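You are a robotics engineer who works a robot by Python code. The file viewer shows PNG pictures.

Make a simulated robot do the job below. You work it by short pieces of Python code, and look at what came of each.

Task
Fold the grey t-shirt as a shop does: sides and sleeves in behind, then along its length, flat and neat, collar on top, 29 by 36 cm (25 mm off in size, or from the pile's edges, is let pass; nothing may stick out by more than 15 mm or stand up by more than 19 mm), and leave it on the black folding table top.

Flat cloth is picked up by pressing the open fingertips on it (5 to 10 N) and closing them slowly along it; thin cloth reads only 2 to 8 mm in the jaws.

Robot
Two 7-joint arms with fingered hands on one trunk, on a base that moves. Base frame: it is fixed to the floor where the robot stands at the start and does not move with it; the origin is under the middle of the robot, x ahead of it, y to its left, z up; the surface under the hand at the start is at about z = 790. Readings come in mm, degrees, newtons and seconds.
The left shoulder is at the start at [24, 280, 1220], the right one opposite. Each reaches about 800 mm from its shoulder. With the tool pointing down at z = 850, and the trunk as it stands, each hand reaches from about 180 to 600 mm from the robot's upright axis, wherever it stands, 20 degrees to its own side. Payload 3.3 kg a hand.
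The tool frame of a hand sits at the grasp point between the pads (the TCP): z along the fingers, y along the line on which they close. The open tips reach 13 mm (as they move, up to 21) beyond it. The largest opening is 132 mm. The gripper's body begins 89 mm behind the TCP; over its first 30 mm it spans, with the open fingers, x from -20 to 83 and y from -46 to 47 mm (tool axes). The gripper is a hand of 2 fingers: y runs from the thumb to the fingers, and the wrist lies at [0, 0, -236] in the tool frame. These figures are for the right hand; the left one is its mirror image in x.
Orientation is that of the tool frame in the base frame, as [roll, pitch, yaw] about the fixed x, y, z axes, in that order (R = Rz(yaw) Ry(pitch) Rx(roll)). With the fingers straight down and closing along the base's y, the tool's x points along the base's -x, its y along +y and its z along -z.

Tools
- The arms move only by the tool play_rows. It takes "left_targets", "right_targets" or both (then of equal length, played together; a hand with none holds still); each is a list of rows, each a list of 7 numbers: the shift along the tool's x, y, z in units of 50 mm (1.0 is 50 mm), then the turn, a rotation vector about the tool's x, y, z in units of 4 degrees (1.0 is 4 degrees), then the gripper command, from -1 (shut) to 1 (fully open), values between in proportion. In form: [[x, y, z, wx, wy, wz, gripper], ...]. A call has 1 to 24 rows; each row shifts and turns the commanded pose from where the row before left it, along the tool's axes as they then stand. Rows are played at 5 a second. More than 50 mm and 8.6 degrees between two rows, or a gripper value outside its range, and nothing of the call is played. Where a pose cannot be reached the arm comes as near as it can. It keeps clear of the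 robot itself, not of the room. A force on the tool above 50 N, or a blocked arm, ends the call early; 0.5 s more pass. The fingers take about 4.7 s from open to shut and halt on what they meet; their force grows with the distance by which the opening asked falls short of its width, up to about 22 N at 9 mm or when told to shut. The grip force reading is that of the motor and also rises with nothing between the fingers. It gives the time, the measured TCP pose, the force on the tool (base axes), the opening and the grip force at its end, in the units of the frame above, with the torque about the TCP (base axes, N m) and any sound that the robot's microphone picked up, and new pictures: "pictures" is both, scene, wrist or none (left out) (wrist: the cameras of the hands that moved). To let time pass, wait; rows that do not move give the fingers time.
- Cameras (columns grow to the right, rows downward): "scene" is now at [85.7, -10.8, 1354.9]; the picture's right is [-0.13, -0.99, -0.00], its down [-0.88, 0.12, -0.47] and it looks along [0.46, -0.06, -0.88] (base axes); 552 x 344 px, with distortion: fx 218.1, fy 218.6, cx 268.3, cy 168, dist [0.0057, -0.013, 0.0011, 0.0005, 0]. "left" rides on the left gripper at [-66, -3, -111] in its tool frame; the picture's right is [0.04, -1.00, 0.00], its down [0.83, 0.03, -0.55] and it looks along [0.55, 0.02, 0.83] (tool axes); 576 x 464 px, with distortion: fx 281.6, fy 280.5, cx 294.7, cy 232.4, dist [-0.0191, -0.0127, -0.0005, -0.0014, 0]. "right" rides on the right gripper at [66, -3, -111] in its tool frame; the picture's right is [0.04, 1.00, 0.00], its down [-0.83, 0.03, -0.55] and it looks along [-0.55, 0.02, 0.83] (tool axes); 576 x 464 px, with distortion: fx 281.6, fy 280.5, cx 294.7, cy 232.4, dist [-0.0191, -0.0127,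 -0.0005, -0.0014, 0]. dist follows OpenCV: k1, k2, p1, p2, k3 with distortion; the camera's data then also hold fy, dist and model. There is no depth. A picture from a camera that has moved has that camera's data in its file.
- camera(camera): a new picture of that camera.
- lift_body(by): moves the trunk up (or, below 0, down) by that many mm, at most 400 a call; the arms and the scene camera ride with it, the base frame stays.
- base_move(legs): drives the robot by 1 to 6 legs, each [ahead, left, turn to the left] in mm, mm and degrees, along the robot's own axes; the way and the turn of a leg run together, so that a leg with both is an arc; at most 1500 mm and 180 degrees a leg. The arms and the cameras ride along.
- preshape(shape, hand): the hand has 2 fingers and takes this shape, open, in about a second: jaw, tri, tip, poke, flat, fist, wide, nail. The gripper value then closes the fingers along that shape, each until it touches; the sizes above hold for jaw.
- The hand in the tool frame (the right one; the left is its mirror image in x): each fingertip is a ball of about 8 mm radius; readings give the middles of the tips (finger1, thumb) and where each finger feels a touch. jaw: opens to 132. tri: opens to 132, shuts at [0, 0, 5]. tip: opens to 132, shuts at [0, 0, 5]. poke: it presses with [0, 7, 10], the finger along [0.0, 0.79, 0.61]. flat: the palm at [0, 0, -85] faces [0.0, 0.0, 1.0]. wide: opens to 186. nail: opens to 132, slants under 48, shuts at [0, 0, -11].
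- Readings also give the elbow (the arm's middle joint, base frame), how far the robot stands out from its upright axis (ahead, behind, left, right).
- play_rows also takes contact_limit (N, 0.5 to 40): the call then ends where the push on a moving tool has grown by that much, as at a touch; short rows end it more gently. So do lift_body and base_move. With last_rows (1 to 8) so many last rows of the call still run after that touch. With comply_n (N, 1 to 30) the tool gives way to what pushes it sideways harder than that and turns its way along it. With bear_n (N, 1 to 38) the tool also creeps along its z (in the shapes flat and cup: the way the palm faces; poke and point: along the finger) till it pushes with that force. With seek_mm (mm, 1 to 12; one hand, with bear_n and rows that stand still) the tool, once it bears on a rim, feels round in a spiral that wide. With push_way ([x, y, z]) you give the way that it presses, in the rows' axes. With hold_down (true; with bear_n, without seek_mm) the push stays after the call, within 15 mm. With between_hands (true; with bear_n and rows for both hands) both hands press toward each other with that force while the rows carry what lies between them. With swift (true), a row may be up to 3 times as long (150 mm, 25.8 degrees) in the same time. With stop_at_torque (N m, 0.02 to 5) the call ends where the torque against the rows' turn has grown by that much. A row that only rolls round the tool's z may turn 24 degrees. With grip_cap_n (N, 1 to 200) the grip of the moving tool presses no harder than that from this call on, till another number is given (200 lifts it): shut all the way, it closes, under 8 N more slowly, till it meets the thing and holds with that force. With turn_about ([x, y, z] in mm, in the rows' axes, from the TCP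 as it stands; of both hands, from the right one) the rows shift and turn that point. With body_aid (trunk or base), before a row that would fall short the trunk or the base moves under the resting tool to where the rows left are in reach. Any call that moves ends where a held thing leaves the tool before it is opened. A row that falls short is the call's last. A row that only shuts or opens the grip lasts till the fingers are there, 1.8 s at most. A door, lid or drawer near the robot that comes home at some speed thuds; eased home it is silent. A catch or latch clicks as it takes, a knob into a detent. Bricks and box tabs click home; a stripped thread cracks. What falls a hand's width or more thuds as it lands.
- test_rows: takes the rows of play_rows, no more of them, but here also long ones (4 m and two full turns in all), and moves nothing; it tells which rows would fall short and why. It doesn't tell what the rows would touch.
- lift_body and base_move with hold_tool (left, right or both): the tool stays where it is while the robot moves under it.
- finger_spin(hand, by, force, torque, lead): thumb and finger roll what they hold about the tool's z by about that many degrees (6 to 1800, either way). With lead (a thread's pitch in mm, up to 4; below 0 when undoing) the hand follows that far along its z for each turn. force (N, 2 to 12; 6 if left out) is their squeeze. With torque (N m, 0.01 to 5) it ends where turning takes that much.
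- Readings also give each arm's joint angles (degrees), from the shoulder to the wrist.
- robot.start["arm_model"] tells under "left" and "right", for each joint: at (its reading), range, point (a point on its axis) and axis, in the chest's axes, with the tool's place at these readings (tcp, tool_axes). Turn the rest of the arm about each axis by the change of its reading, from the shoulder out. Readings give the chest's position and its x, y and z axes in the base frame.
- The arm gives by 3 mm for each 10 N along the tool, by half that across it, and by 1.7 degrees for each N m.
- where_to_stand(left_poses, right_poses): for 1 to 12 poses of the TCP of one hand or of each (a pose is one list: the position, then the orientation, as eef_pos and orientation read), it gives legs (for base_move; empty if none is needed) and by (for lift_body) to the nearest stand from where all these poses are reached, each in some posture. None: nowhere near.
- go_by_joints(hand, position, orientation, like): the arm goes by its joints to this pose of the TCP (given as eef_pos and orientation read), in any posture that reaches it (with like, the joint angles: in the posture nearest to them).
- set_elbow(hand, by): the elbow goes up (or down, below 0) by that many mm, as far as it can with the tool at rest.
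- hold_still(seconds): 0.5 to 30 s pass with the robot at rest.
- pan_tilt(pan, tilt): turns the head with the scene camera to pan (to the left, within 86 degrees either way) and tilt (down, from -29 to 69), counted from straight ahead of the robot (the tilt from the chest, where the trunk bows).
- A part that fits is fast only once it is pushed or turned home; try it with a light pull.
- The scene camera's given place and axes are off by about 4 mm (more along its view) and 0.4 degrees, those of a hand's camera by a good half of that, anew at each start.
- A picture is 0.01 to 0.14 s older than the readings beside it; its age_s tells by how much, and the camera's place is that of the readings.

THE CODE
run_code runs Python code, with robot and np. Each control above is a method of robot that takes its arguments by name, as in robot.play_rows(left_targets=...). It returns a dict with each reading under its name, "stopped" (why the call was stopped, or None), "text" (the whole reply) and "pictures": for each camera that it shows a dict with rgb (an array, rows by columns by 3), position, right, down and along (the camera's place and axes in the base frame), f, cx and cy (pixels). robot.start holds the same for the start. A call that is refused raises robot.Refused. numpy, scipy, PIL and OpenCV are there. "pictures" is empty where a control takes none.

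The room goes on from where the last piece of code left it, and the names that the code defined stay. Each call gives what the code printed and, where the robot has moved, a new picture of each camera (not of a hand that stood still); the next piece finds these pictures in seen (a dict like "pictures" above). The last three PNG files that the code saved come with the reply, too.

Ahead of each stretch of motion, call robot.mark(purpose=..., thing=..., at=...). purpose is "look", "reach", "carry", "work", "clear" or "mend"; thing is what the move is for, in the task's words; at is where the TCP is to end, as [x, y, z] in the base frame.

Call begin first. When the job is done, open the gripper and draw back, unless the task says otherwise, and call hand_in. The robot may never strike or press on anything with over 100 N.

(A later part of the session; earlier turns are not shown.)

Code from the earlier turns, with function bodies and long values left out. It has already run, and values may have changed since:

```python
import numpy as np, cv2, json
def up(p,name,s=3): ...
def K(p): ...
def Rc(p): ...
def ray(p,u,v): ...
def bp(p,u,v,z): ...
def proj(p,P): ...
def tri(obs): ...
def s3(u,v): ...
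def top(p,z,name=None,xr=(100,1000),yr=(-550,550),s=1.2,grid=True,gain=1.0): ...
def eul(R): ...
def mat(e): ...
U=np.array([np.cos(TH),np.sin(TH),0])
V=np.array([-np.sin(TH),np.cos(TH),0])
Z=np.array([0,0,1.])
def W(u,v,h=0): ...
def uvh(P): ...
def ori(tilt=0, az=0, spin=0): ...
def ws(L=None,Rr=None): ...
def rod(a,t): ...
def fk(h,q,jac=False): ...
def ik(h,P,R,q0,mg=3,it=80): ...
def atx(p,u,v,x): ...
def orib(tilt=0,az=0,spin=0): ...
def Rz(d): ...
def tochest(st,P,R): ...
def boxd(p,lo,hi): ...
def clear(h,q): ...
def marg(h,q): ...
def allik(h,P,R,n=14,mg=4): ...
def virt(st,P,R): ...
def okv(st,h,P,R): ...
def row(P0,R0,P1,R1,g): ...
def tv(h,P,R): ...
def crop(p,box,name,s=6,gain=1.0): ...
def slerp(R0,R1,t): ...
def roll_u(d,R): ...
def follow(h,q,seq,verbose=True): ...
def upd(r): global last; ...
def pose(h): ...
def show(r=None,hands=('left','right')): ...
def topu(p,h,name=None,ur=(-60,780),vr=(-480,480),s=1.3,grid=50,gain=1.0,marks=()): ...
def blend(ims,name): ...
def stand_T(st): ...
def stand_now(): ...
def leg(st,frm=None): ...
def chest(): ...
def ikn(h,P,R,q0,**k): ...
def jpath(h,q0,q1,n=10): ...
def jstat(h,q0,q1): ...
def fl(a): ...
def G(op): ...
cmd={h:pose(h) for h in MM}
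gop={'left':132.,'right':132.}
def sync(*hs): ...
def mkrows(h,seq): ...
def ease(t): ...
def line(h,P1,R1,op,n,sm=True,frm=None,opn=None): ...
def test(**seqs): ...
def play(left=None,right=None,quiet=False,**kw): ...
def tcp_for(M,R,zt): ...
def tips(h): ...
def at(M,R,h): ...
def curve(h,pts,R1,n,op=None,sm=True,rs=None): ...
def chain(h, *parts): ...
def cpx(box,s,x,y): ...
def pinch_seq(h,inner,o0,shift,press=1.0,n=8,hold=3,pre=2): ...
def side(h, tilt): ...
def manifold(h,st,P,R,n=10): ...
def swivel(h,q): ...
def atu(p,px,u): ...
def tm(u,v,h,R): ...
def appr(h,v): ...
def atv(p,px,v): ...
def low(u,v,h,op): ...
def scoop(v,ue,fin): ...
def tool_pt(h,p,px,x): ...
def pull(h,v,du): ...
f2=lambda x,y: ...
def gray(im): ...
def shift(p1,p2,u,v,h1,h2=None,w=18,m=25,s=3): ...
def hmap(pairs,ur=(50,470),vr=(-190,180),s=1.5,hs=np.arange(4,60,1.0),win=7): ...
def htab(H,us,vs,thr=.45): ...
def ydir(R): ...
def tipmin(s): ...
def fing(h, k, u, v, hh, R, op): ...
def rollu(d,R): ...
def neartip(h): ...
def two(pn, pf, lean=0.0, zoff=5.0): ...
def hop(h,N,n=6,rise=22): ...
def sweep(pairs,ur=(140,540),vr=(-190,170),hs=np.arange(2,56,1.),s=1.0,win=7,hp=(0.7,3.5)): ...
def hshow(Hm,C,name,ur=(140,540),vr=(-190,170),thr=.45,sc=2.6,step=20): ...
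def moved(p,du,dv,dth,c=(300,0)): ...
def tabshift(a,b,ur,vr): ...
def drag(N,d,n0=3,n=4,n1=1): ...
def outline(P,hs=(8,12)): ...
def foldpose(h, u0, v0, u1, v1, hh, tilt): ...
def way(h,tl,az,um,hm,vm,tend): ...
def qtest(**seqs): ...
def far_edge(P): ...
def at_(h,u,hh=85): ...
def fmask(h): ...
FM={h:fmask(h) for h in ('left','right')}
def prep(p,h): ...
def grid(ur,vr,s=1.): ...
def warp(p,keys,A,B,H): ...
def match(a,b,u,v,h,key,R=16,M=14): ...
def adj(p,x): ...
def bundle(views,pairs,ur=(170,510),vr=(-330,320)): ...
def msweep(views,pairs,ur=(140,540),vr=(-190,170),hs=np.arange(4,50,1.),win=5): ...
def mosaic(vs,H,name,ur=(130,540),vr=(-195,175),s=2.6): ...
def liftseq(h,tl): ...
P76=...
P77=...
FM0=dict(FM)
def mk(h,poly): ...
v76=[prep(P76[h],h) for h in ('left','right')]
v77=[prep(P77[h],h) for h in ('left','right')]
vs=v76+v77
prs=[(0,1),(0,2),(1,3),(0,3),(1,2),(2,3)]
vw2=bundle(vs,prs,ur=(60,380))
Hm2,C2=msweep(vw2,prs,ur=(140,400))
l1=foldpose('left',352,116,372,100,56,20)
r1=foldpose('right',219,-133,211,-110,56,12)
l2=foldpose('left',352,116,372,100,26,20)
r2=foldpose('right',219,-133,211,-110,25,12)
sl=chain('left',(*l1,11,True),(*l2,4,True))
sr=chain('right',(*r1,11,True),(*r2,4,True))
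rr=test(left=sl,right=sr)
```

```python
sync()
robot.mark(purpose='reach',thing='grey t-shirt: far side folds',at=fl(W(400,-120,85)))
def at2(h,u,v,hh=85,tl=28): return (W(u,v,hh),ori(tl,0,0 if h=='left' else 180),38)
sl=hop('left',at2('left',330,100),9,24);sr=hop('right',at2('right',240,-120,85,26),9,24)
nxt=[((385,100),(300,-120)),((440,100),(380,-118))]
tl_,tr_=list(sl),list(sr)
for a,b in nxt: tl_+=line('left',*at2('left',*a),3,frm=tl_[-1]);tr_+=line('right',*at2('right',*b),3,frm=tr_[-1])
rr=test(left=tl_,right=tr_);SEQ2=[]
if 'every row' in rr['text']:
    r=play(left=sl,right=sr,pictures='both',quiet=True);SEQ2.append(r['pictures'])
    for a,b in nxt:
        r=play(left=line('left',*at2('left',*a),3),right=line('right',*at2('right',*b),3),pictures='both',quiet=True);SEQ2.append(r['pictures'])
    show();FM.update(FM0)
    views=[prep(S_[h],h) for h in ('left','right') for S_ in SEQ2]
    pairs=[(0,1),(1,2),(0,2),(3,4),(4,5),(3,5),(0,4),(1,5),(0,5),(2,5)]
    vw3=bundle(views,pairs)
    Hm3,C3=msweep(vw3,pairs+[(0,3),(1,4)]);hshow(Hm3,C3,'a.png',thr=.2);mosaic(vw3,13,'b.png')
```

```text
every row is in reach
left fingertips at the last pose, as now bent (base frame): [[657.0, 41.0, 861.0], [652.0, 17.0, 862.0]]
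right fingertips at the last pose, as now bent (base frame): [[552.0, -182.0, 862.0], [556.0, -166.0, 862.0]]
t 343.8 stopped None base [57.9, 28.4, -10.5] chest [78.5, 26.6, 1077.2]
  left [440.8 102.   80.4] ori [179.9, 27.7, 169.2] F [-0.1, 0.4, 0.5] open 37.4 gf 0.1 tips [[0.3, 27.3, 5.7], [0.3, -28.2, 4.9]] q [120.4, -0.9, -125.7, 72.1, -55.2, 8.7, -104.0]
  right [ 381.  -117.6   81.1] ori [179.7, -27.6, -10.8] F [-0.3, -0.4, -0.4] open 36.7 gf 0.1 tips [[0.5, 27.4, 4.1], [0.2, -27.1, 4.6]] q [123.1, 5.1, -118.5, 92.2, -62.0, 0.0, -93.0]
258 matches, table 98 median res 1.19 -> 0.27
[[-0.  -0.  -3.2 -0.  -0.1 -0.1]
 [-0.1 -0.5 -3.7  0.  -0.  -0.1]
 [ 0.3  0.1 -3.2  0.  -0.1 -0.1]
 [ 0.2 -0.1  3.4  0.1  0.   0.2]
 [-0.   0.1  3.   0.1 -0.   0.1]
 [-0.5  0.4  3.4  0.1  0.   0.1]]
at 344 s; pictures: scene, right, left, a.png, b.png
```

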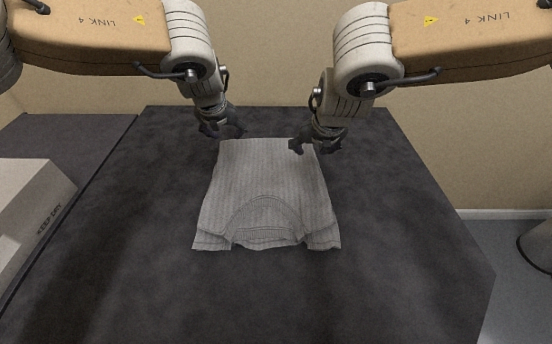

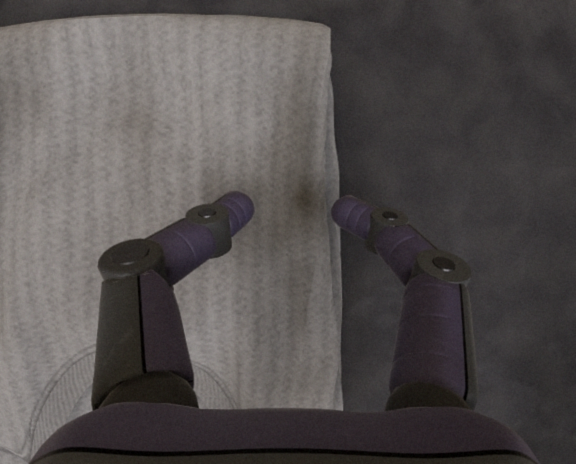

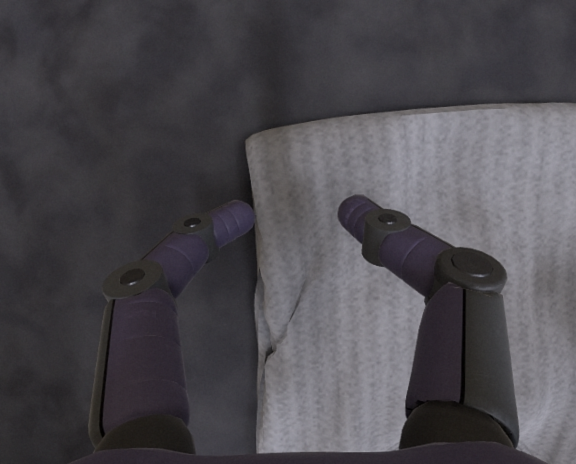

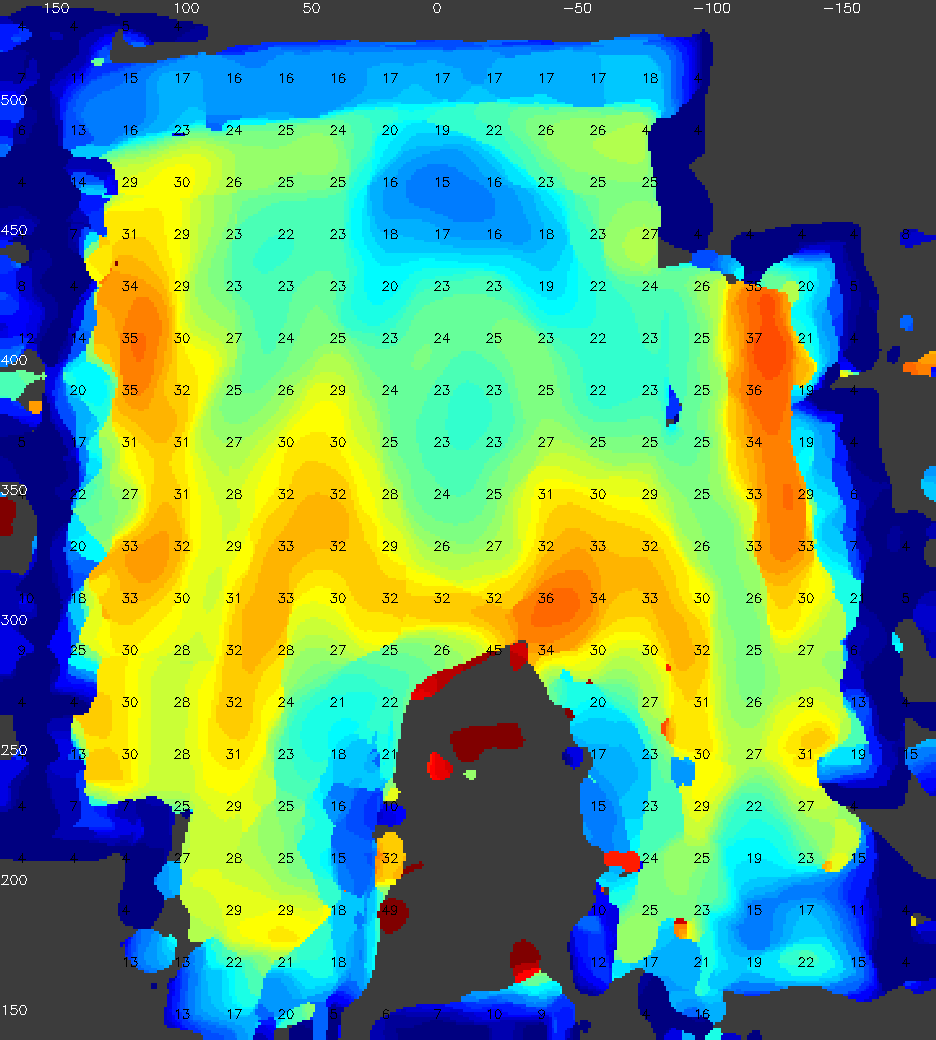

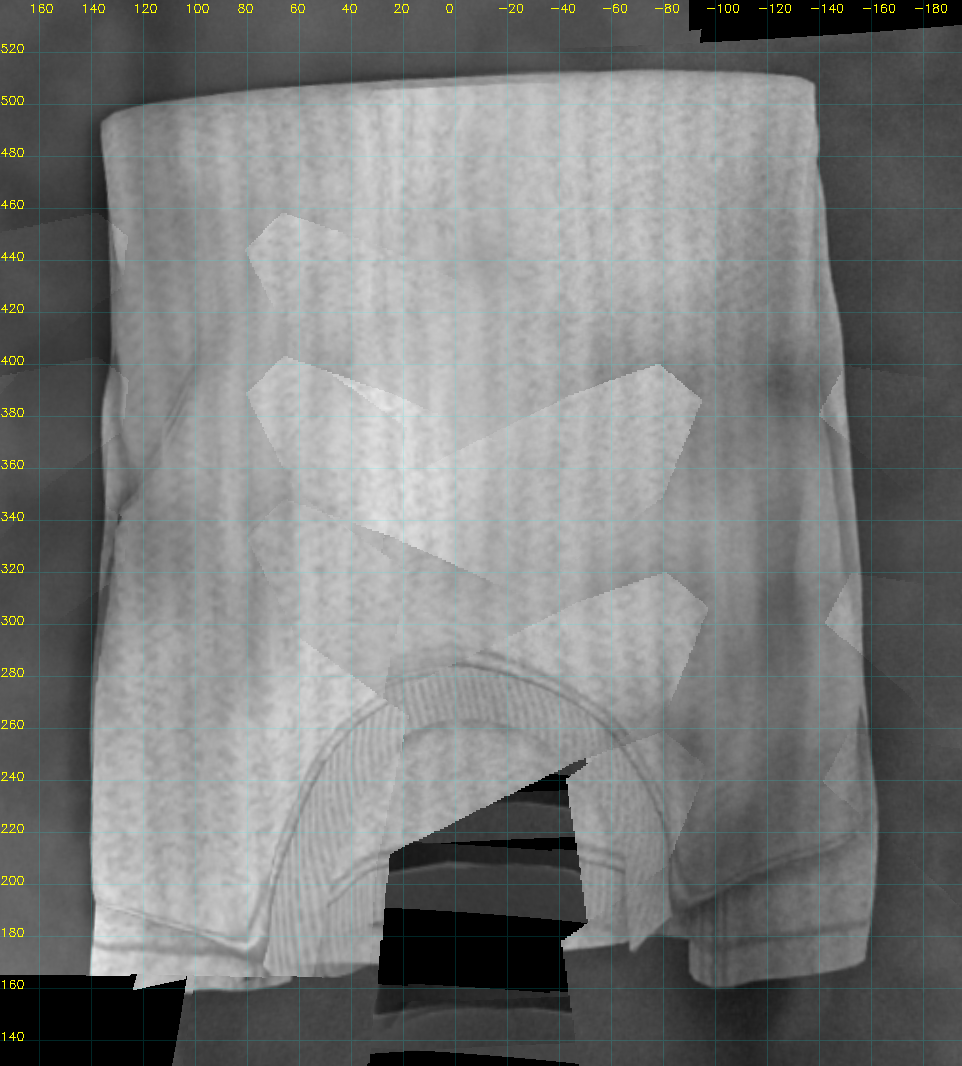

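```python
sync()
robot.mark(purpose='work',thing='grey t-shirt: press the side folds flat',at=fl(W(425,-121,28)))
def tap(lp,rp,n,tl,first=True):
    l1=foldpose('left',*lp,56,tl);r1=foldpose('right',*rp,56,tl);l2=foldpose('left',*lp,25,tl);r2=foldpose('right',*rp,25,tl)
    if first: sl=chain('left',(*l1,n,True));sr=chain('right',(*r1,n,True))
    else: sl=hop('left',l1,n,24);sr=hop('right',r1,n,24)
    sl+=line('left',*l2,3,frm=sl[-1]);sr+=line('right',*r2,3,frm=sr[-1])
    rr=test(left=sl,right=sr)
    if 'every row' not in rr['text']: return False
    r=play(left=sl,right=sr,quiet=True)
    if r['stopped']: show();return False
    r=play(left=[l2]*6,right=[r2]*6,bear_n=12,quiet=True);print(tips('left'),tips('right'),r['left_ft_force'],r['right_ft_force'],r['stopped']);sync();return True
ok=tap((410,124,404,103),(428,-131,420,-110),5,22)
if ok: ok=tap((312,128,322,107),(358,-136,370,-116),5,20,False)
if ok:
    robot.mark(purpose='clear',thing='grey t-shirt',at=fl(W(250,110,90)))
    sl=hop('left',at2('left',400,105),6,24);sr=hop('right',at2('right',430,-118),6,24)
    rr=test(left=sl,right=sr)
    if 'every row' in rr['text']: r=play(left=sl,right=sr,pictures='both');SEQ3=[r['pictures']]
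```

```text
every row is in reach
left fingertips at the last pose, as now bent (base frame): [[634.0, 71.0, 809.0], [609.0, 22.0, 810.0]]
right fingertips at the last pose, as now bent (base frame): [[599.0, -213.0, 810.0], [589.0, -159.0, 810.0]]
  ! left_mean force [-1.56, 0.66, 5.97]
  ! right_mean force [-1.74, -1.05, 6.73]
[array([412.9, 122.2,  20.7]), array([407.4, 103.2,  21.8])] [array([ 429.7, -124.9,   20.7]), array([ 423.3, -110.3,   21.6])] [-1.9, 1.3, 9.4] [-2.7, -1.4, 10.8] None
every row is in reach
left fingertips at the last pose, as now bent (base frame): [[531.0, 78.0, 806.0], [536.0, 58.0, 807.0]]
right fingertips at the last pose, as now bent (base frame): [[529.0, -186.0, 806.0], [539.0, -175.0, 806.0]]
Traceback (most recent call last):
  File "code160", line 14, in <module>
    if ok: ok=tap((312,128,322,107),(358,-136,370,-116),5,20,False)
              ~~~^^^^^^^^^^^^^^^^^^^^^^^^^^^^^^^^^^^^^^^^^^^^^^^^^^
  File "code160", line 10, in tap
    r=play(left=sl,right=sr,quiet=True)
  File "code17", line 26, in play
    r=upd(robot.play_rows(**{h+'_targets':mkrows(h,s) for h,s in seqs.items()},**kw))
          ~~~~~~~~~~~~~~~^^^^^^^^^^^^^^^^^^^^^^^^^^^^^^^^^^^^^^^^^^^^^^^^^^^^^^^^^^^
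Refused: row 3 steps farther than a row can; nothing moved
at 347 s; pictures: scene, right, left
```

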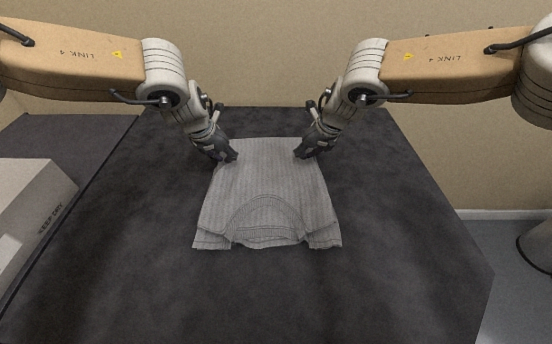

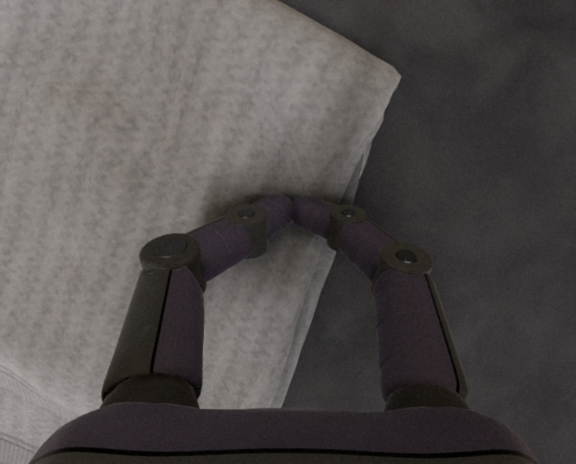

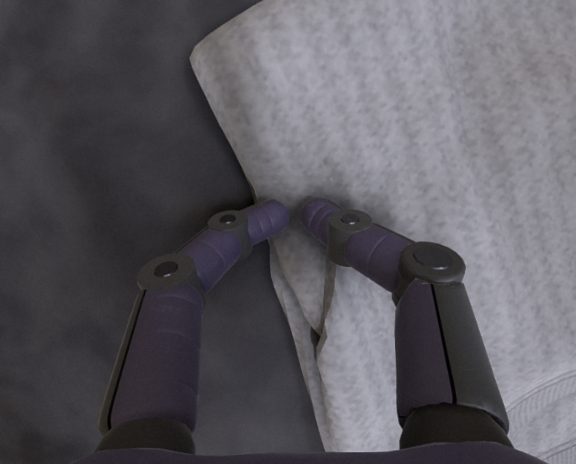

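```python
sync()
ok=tap((322,127,316,106),(368,-137,360,-116),6,22,False)
if ok:
    robot.mark(purpose='clear',thing='grey t-shirt',at=fl(W(400,105,85)))
    sl=hop('left',at2('left',400,105),7,24);sr=hop('right',at2('right',420,-118),7,24)
    rr=test(left=sl,right=sr)
    if 'every row' in rr['text']: r=play(left=sl,right=sr,pictures='both');SEQ3=[r['pictures']]
```

```text
every row is in reach
left fingertips at the last pose, as now bent (base frame): [[541.0, 76.0, 806.0], [531.0, 58.0, 807.0]]
right fingertips at the last pose, as now bent (base frame): [[535.0, -188.0, 806.0], [533.0, -174.0, 806.0]]
  ! left_mean force [-1.75, 0.98, 9.16]
  ! right_mean force [-1.83, -0.78, 9.34]
[array([323. , 126.1,  20.2]), array([316.7, 106.3,  21. ])] [array([ 369. , -135.7,   21.1]), array([ 361.2, -116.4,   21.7])] [-2.3, 1.9, 11.8] [-2.5, -1.3, 11.2] None
every row is in reach
left fingertips at the last pose, as now bent (base frame): [[618.0, 49.0, 861.0], [614.0, 30.0, 862.0]]
right fingertips at the last pose, as now bent (base frame): [[591.0, -194.0, 861.0], [595.0, -173.0, 861.0]]
t 353.5 stopped None base [57.9, 28.4, -10.5] chest [78.5, 26.7, 1078.0]
  left [400.8 105.3  80.6] ori [179.6, 27.7, 168.9] F [0.4, -0.3, 0.5] open 37.9 gf 0.0 tips [[0.6, 26.7, 5.0], [0.1, -26.6, 4.5]] q [121.8, 3.9, -120.1, 85.8, -60.1, 1.9, -97.9]
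  right [ 420.9 -118.    79.7] ori [179.9, -27.9, -10.8] F [-0.4, -0.4, -0.6] open 37.0 gf 0.1 tips [[0.1, 26.6, 5.2], [-0.3, -27.0, 5.4]] q [119.7, 3.1, -119.9, 79.5, -60.1, 2.8, -102.0]
at 353 s; pictures: scene, right, left
```

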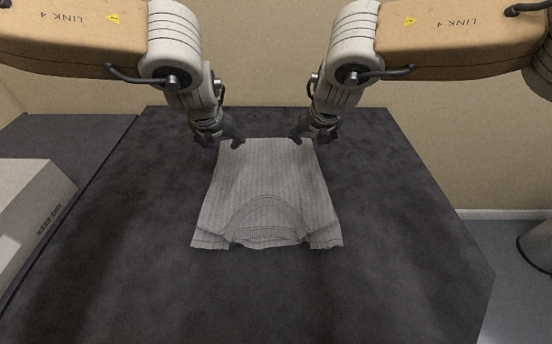

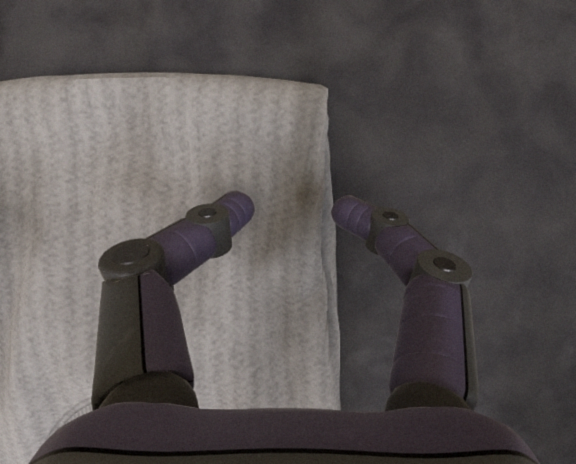

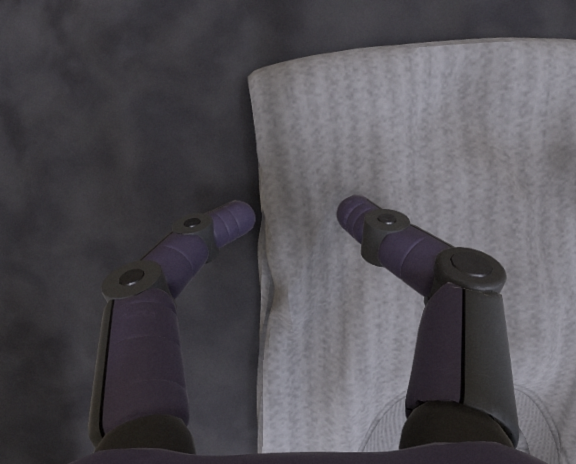

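```python
sync()
robot.mark(purpose='clear',thing='grey t-shirt',at=fl(W(220,105,90)))
nxt=[((340,105,85,28),(355,-118,85,28)),((280,105,85,28),(290,-118,85,28)),((220,105,90,26),(222,-118,90,26))]
tl_,tr_=[],[]
for a,b in nxt: tl_+=line('left',*at2('left',*a),2,sm=False,frm=tl_[-1] if tl_ else None);tr_+=line('right',*at2('right',*b),2,sm=False,frm=tr_[-1] if tr_ else None)
rr=test(left=tl_,right=tr_)
if 'every row' in rr['text']:
    for a,b in nxt:
        r=play(left=line('left',*at2('left',*a),2,sm=False),right=line('right',*at2('right',*b),2,sm=False),pictures='both',quiet=True);SEQ3.append(r['pictures'])
    show()
    views=[prep(S_[h],h) for h in ('left','right') for S_ in SEQ3]
    pairs=[(0,1),(1,2),(2,3),(0,2),(1,3),(4,5),(5,6),(6,7),(4,6),(5,7),(0,4),(1,5),(2,6),(3,7)]
    vw4=bundle(views,pairs)
    Hm4,C4=msweep(vw4,pairs+[(2,7),(3,6),(1,6),(2,5),(0,5)]);hshow(Hm4,C4,'a.png',thr=.2);mosaic(vw4,13,'b.png')
```

```text
every row is in reach
left fingertips at the last pose, as now bent (base frame): [[443.0, 100.0, 870.0], [433.0, 47.0, 870.0]]
right fingertips at the last pose, as now bent (base frame): [[392.0, -173.0, 871.0], [403.0, -120.0, 871.0]]
t 356.1 stopped None base [57.9, 28.4, -10.5] chest [76.6, 27.2, 1078.3]
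  left [220.1 105.5  89.7] ori [-179.7, 26.6, 169.2] F [-0.2, 0.5, 0.3] open 37.9 gf 0.0 tips [[0.6, 26.7, 5.0], [0.1, -26.6, 4.5]] q [132.3, 5.2, -107.7, 132.2, -69.8, -2.6, -55.3]
  right [ 221.1 -117.6   90.4] ori [-179.9, -26.4, -10.7] F [-0.1, -0.4, 0.0] open 37.2 gf 0.0 tips [[0.1, 26.6, 5.2], [-0.3, -27.0, 5.4]] q [133.9, 4.3, -109.1, 131.7, -67.8, -1.8, -55.0]
406 matches, table 162 median res 1.32 -> 0.28
[[ 0.3  0.4 -3.9 -0.1 -0.  -0.1]
 [ 0.1  0.2 -3.2 -0.  -0.1 -0.1]
 [ 0.3 -0.7 -3.7 -0.1 -0.1 -0.1]
 [ 0.8 -0.4 -3.8 -0.1 -0.  -0.1]
 [-0.4  0.7  3.   0.1  0.1  0.1]
 [-1.4  0.5  3.2  0.1 -0.1  0.2]
 [ 0.1 -0.1  3.7  0.1 -0.   0.2]
 [-0.3 -0.5  3.6  0.1  0.   0.2]]
at 356 s; pictures: scene, right, left, a.png, b.png
```

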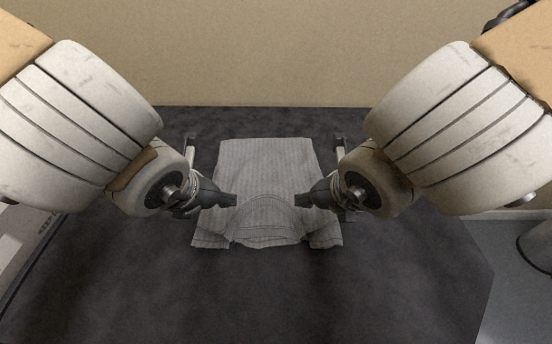

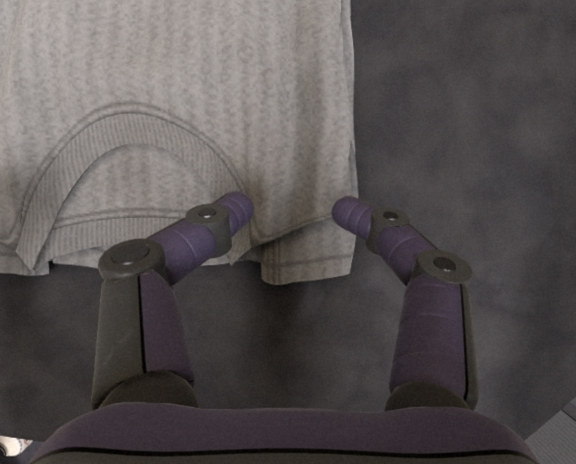

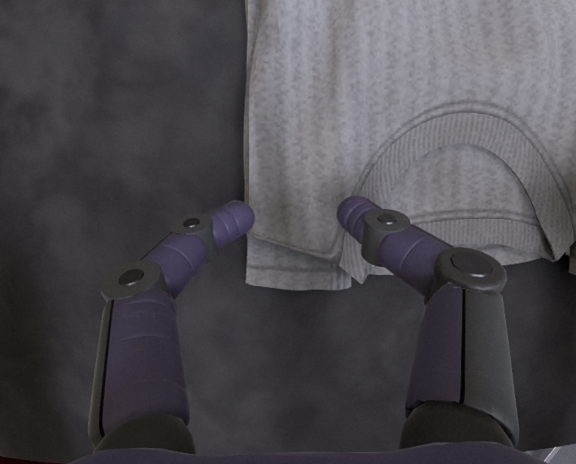

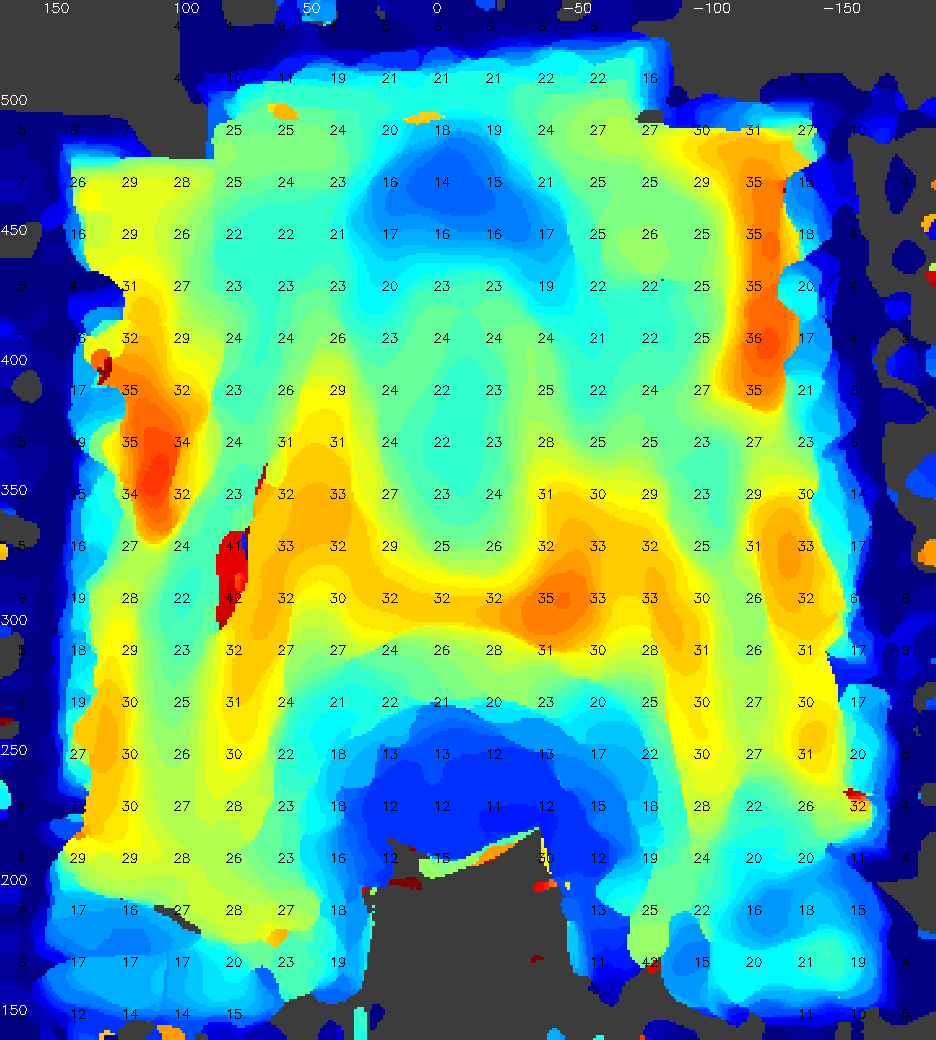

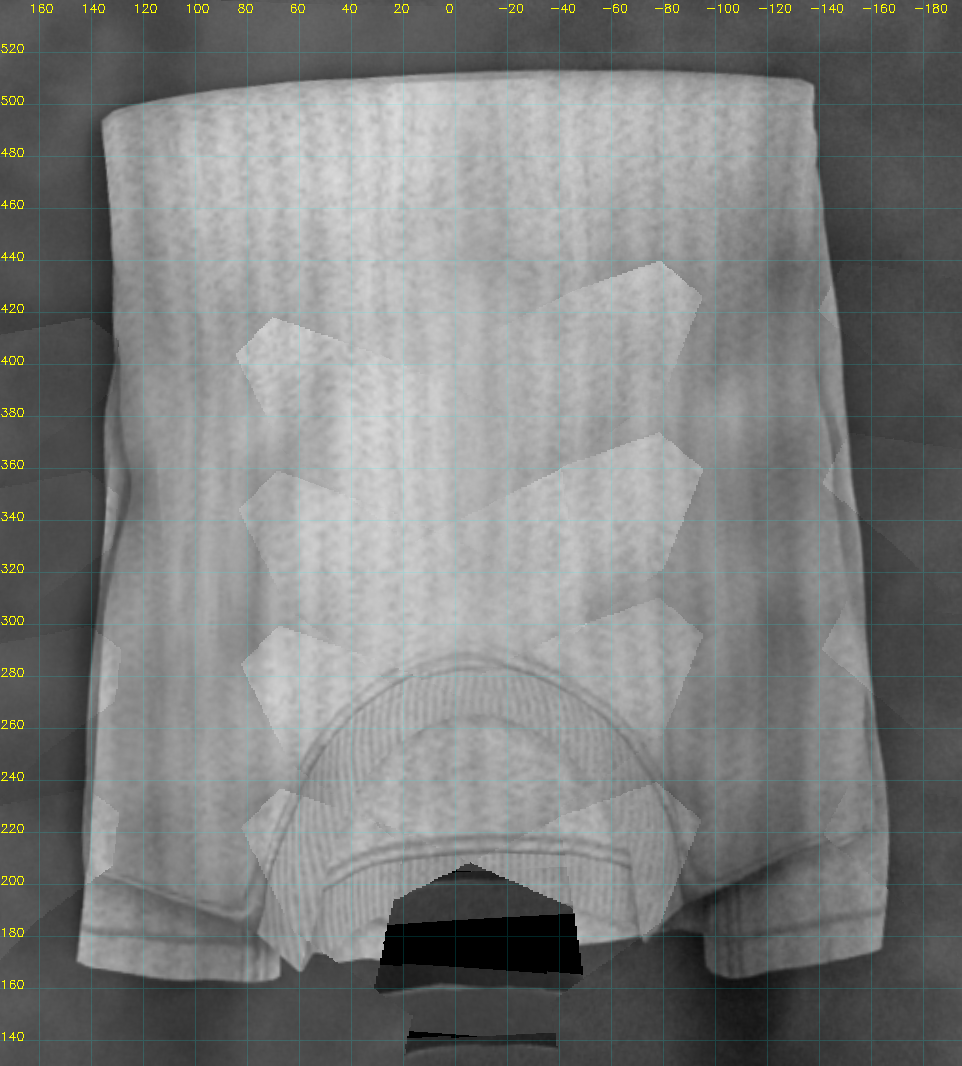

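```python
sync()
l1=foldpose('left',185,132,177,103,46,8);r1=foldpose('right',203,-154,192,-126,46,8)
l2=foldpose('left',185,132,177,103,21,8);r2=foldpose('right',203,-154,192,-126,21,8)
sl=chain('left',(*l1,6,True),(*l2,3,True));sr=chain('right',(*r1,6,True),(*r2,3,True))
dl=-V*15-U*8;dr=V*13-U*9
rr=test(left=sl+drag(l2,dl-Z*4,2,7),right=sr+drag(r2,dr-Z*4,2,7));print(tipmin(sl))
if 'every row' in rr['text']:
    robot.mark(purpose='work',thing='grey t-shirt: square the hem end',at=fl(l2[0]+dl))
    r=play(left=sl,right=sr);print(tips('left'),tips('right'))
    r=play(left=drag(l2,dl,2,7,2),right=drag(r2,dr,2,7,2),bear_n=5,pictures='both');print(tips('left'),tips('right'));P79=r['pictures']
    mosaic([prep(P79[h],h) for h in ('left','right')],13,'c.png',ur=(130,340));up(P79['left'],'a.png',2);up(P79['right'],'b.png',2)
```

```text
every row is in reach
left fingertips at the last pose, as now bent (base frame): [[401.0, 104.0, 802.0], [377.0, 55.0, 802.0]]
right fingertips at the last pose, as now bent (base frame): [[366.0, -175.0, 802.0], [356.0, -122.0, 802.0]]
[80, 73, 65, 57, 51, 46, 39, 28, 21]
t 358.2 stopped None base [57.9, 28.4, -10.5] chest [77.5, 26.8, 1078.0]
  left [180.2 117.4  26. ] ori [179.8, 7.4, 153.9] F [0.4, -0.4, 0.9] open 12.5 gf 0.0 tips [[0.2, 13.7, 4.9], [-0.2, -15.3, 4.3]] q [121.9, 12.0, -112.3, 126.9, -62.4, 5.0, -83.0]
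  right [ 196.8 -140.5   26.1] ori [180.0, -7.7, 10.1] F [-0.1, 0.0, -0.3] open 12.5 gf 0.3 tips [[-0.3, 13.3, 5.0], [-0.2, -15.6, 4.4]] q [122.3, 14.8, -114.6, 124.9, -60.7, 5.3, -93.2]
[array([184.2, 130.5,  21.2]), array([176.9, 102.4,  21.7])] [array([ 201.9, -152.8,   21.1]), array([ 191.6, -125.8,   21.7])]
t 360.9 stopped None base [57.9, 28.4, -10.5] chest [77.1, 27.0, 1078.1]
  left [172.7 102.6  23.3] ori [179.9, 7.6, 154.0] F [1.8, 0.8, 6.0] open 11.3 gf 0.1 tips [[-0.5, 15.4, 6.2], [-0.2, -15.3, 4.3]] q [121.2, 8.9, -111.2, 126.4, -62.6, 4.5, -80.0]
  right [ 188.8 -127.2   22.7] ori [180.0, -7.8, 10.1] F [1.2, -1.1, 5.3] open 12.7 gf 0.0 tips [[-0.3, 13.3, 5.0], [-0.2, -15.6, 4.4]] q [121.5, 12.1, -113.5, 125.0, -60.9, 4.4, -90.2]
  ! left_mean force [1.41, 0.91, 6.21]
  ! right_mean force [0.75, -1.54, 5.62]
[array([178. , 117.1,  17.2]), array([169.5,  87.6,  19. ])] [array([ 193.9, -139.5,   17.7]), array([ 183.5, -112.5,   18.3])]
at 361 s; pictures: scene, right, left, c.png, a.png, b.png
```

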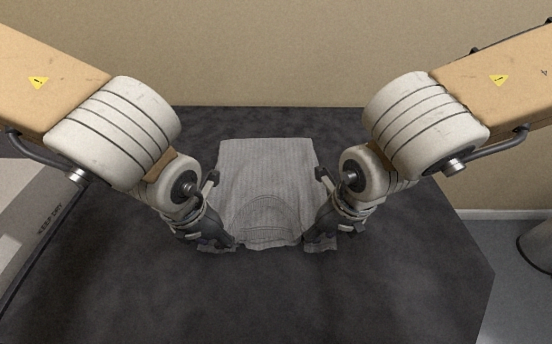

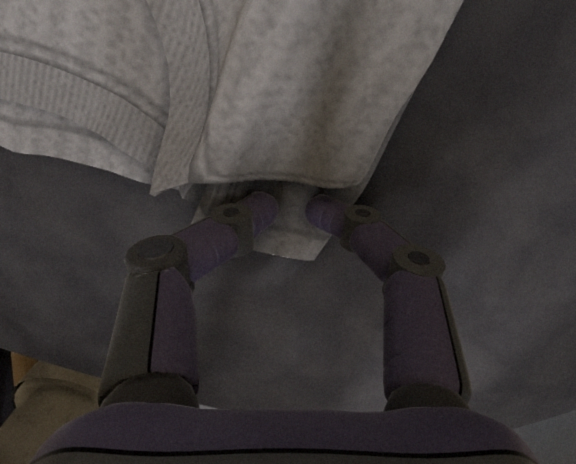

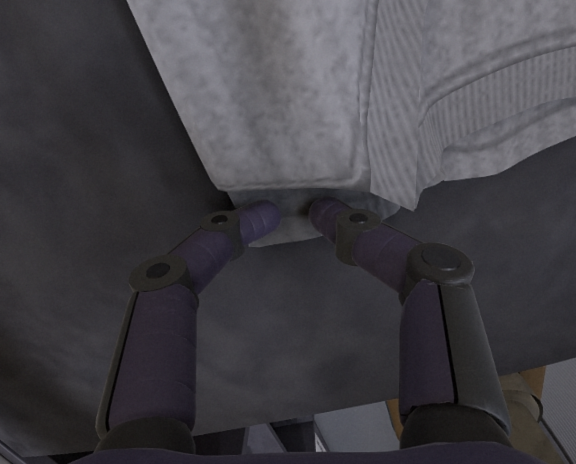

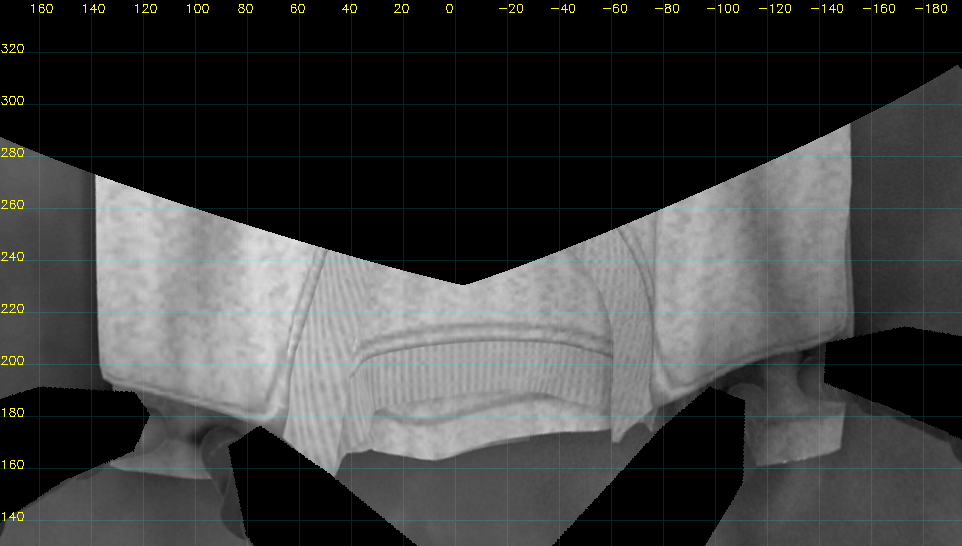

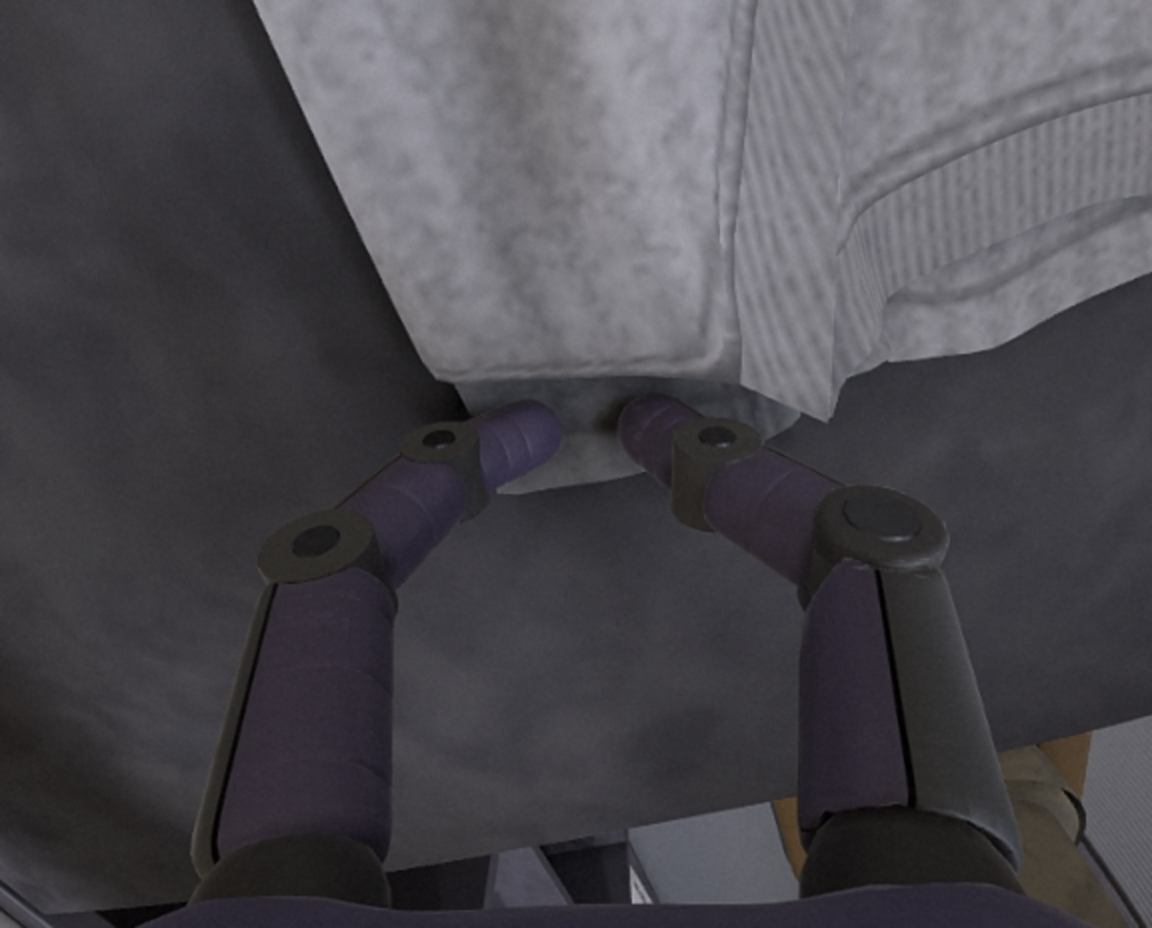

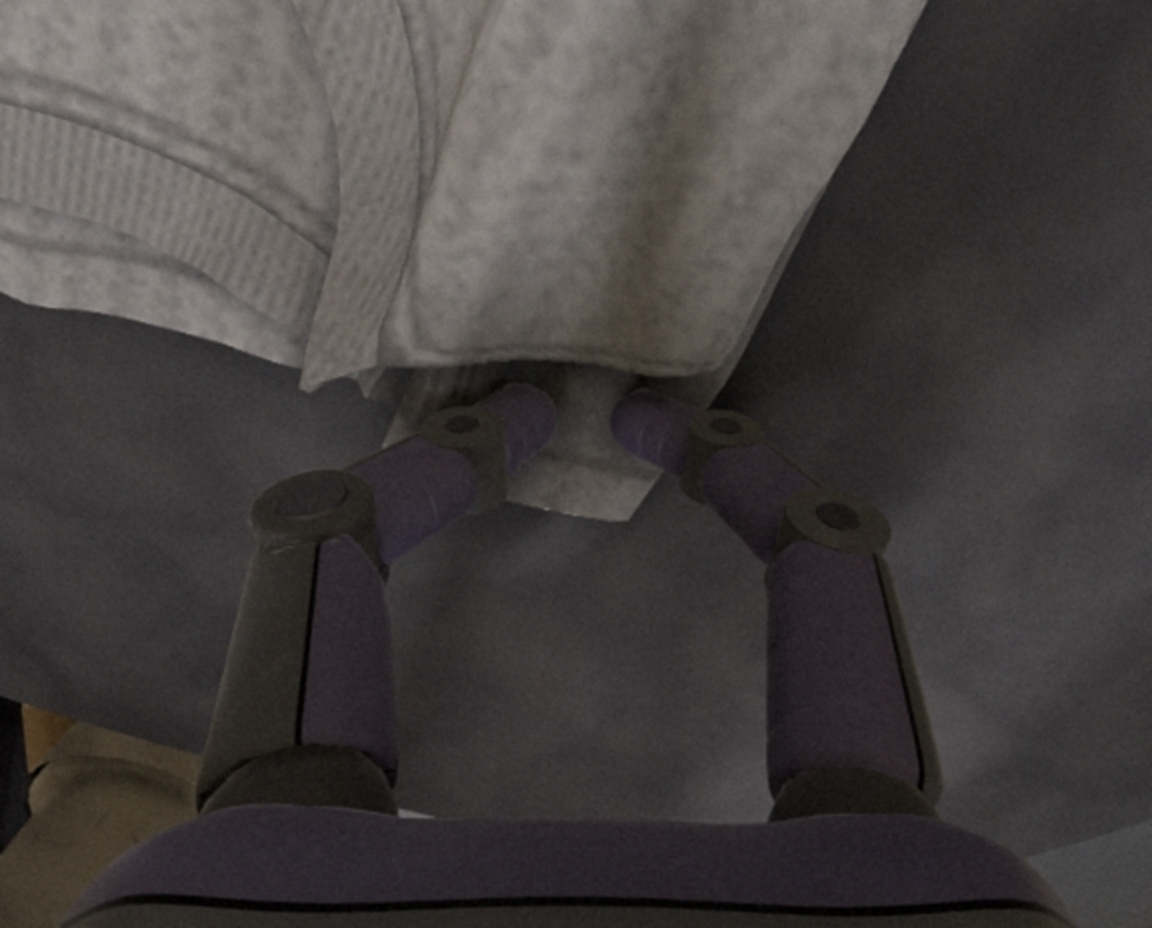

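```python
def farline(p):
    im=topu(p,20,None,(470,540),(-120,120),2,0).astype(float).mean(2)
    out=[]
    for c in range(0,480,80):
        pr=im[:,c:c+80].mean(1);mid=(pr[:10].mean()+pr[-10:].mean())/2;i=np.argmax(pr>mid);out.append(round(540-(i-1+(mid-pr[i-1])/(pr[i]-pr[i-1])+.5)/2,1))
    return out
for n,p in (('77',P77),('seq3',SEQ3[-1]),('79',P79)): print(n,farline(p['scene']))
sync()
robot.mark(purpose='clear',thing='grey t-shirt',at=fl(W(220,105,95)))
def liftseq(h,tl):
    P,R=cmd[h];s=[(P+Z*3,R,gop[h]),(P+Z*10-U*1,R,gop[h]),(P+Z*27-U*4,R,gop[h])]
    return s+line(h,W(220,105 if h=='left' else -120,92),ori(tl,0,0 if h=='left' else 180),38,6,sm=False,frm=s[-1])
sl,sr=liftseq('left',26),liftseq('right',26);rr=test(left=sl,right=sr)
if 'every row' in rr['text']:
    r=play(left=sl,right=sr,pictures='both');P80=r['pictures'];print(farline(P80['scene']))
    mosaic([prep(P80[h],h) for h in ('left','right')],13,'c.png',ur=(130,380))
```

```text
77 [np.float64(493.4), np.float64(495.2), np.float64(499.4), np.float64(500.0), np.float64(499.4), np.float64(500.3)]
seq3 [np.float64(494.2), np.float64(496.9), np.float64(499.2), np.float64(500.5), np.float64(500.6), np.float64(502.9)]
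79 [np.float64(494.0), np.float64(496.7), np.float64(498.9), np.float64(499.9), np.float64(500.0), np.float64(501.5)]
every row is in reach
left fingertips at the last pose, as now bent (base frame): [[441.0, 87.0, 870.0], [435.0, 58.0, 871.0]]
right fingertips at the last pose, as now bent (base frame): [[393.0, -161.0, 870.0], [398.0, -133.0, 870.0]]
t 363.3 stopped None base [57.9, 28.4, -10.5] chest [77.1, 27.0, 1078.0]
  left [220.2 103.5  90.4] ori [-179.7, 26.0, 168.9] F [0.0, 0.0, 0.7] open 37.9 gf 0.0 tips [[0.2, 27.2, 4.9], [0.1, -27.3, 5.3]] q [131.7, 5.6, -106.7, 131.6, -70.4, -1.9, -56.3]
  right [ 220.4 -119.7   89.9] ori [-179.9, -26.0, -10.8] F [-0.4, -0.2, -0.1] open 37.4 gf 0.0 tips [[0.1, 26.7, 5.2], [0.1, -26.8, 4.6]] q [132.4, 5.3, -107.5, 131.9, -69.8, -1.6, -55.3]
[np.float64(494.0), np.float64(496.7), np.float64(498.7), np.float64(499.8), np.float64(499.9), np.float64(501.4)]
at 363 s; pictures: scene, right, left, c.png
```

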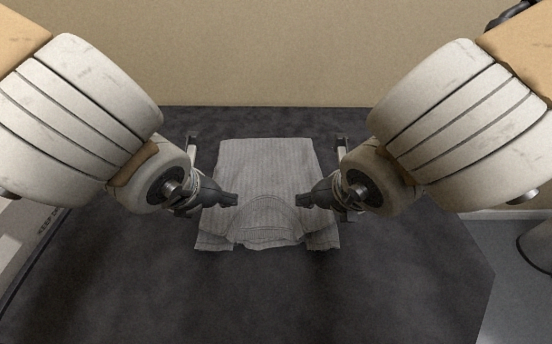

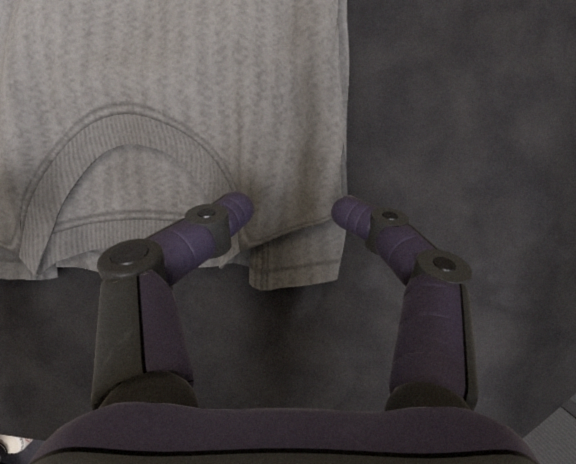

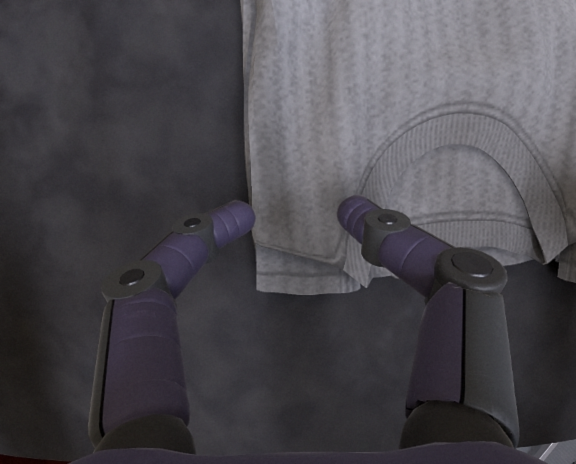

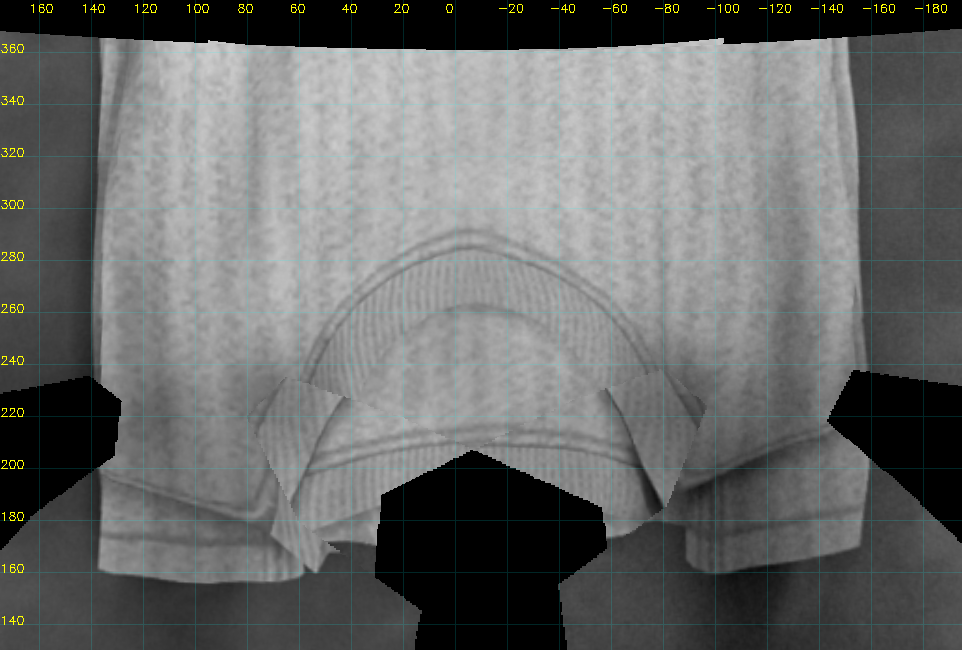

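```python
sync()
robot.mark(purpose='clear',thing='grey t-shirt',at=fl(W(245,172,125)))
sl=line('left',W(245,172,125),ori(26,0,0),90,8);sr=line('right',W(245,-190,125),ori(26,0,180),90,8)
rr=test(left=sl,right=sr)
if 'every row' in rr['text']:
    r=play(left=sl,right=sr,pictures='both');P81=r['pictures']
    FM.update(FM0);va=[prep(P80[h],h) for h in ('left','right')]
    FM.update(left=v77[0]['m'].astype(np.uint8),right=v77[1]['m'].astype(np.uint8));vb=[prep(P81[h],h) for h in ('left','right')]
    vw5=bundle(va+vb,prs,ur=(60,380))
    Hm5,C5=msweep(vw5,prs,ur=(140,420));hshow(Hm5,C5,'a.png',ur=(140,420),thr=.2)
    mosaic(vw5,13,'b.png',ur=(130,420));topu(P81['scene'],18,'c.png',ur=(100,580),vr=(-240,240),s=2.2,gain=1.3)
    print([ (k,r[k]) for k in r if 'elbow' in k])
```

```text
every row is in reach
left fingertips at the last pose, as now bent (base frame): [[480.0, 162.0, 906.0], [470.0, 109.0, 905.0]]
right fingertips at the last pose, as now bent (base frame): [[401.0, -248.0, 906.0], [412.0, -195.0, 905.0]]
t 365.4 stopped None base [57.9, 28.4, -10.5] chest [77.0, 27.0, 1077.5]
  left [244.2 172.8 124.8] ori [179.8, 25.8, 169.1] F [-0.1, 0.5, 0.5] open 88.1 gf 0.0 tips [[0.0, 53.3, 5.5], [0.3, -53.0, 4.5]] q [136.8, 22.4, -109.3, 133.8, -70.3, 2.5, -71.1]
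  right [ 243.8 -189.9  124.9] ori [-179.9, -25.9, -10.7] F [-0.3, -0.3, -0.2] open 87.4 gf 0.2 tips [[-0.2, 52.9, 5.8], [-0.1, -52.6, 5.3]] q [137.5, 23.1, -109.9, 134.8, -69.7, 2.4, -70.6]
97 matches, table 30 median res 0.8 -> 0.32
[[ 0.9  0.2 -3.4  0.   0.1 -0.1]
 [-0.5  0.2  2.9  0.2 -0.1  0.2]
 [-0.2 -0.4 -3.5  0.1 -0.  -0.1]
 [-0.1  0.1  2.7  0.2 -0.   0.3]]
[('left_elbow', [369.0, 345.0, 1260.0]), ('right_elbow', [230.0, -378.0, 1261.0])]
at 365 s; pictures: scene, right, left, a.png, b.png, c.png
```

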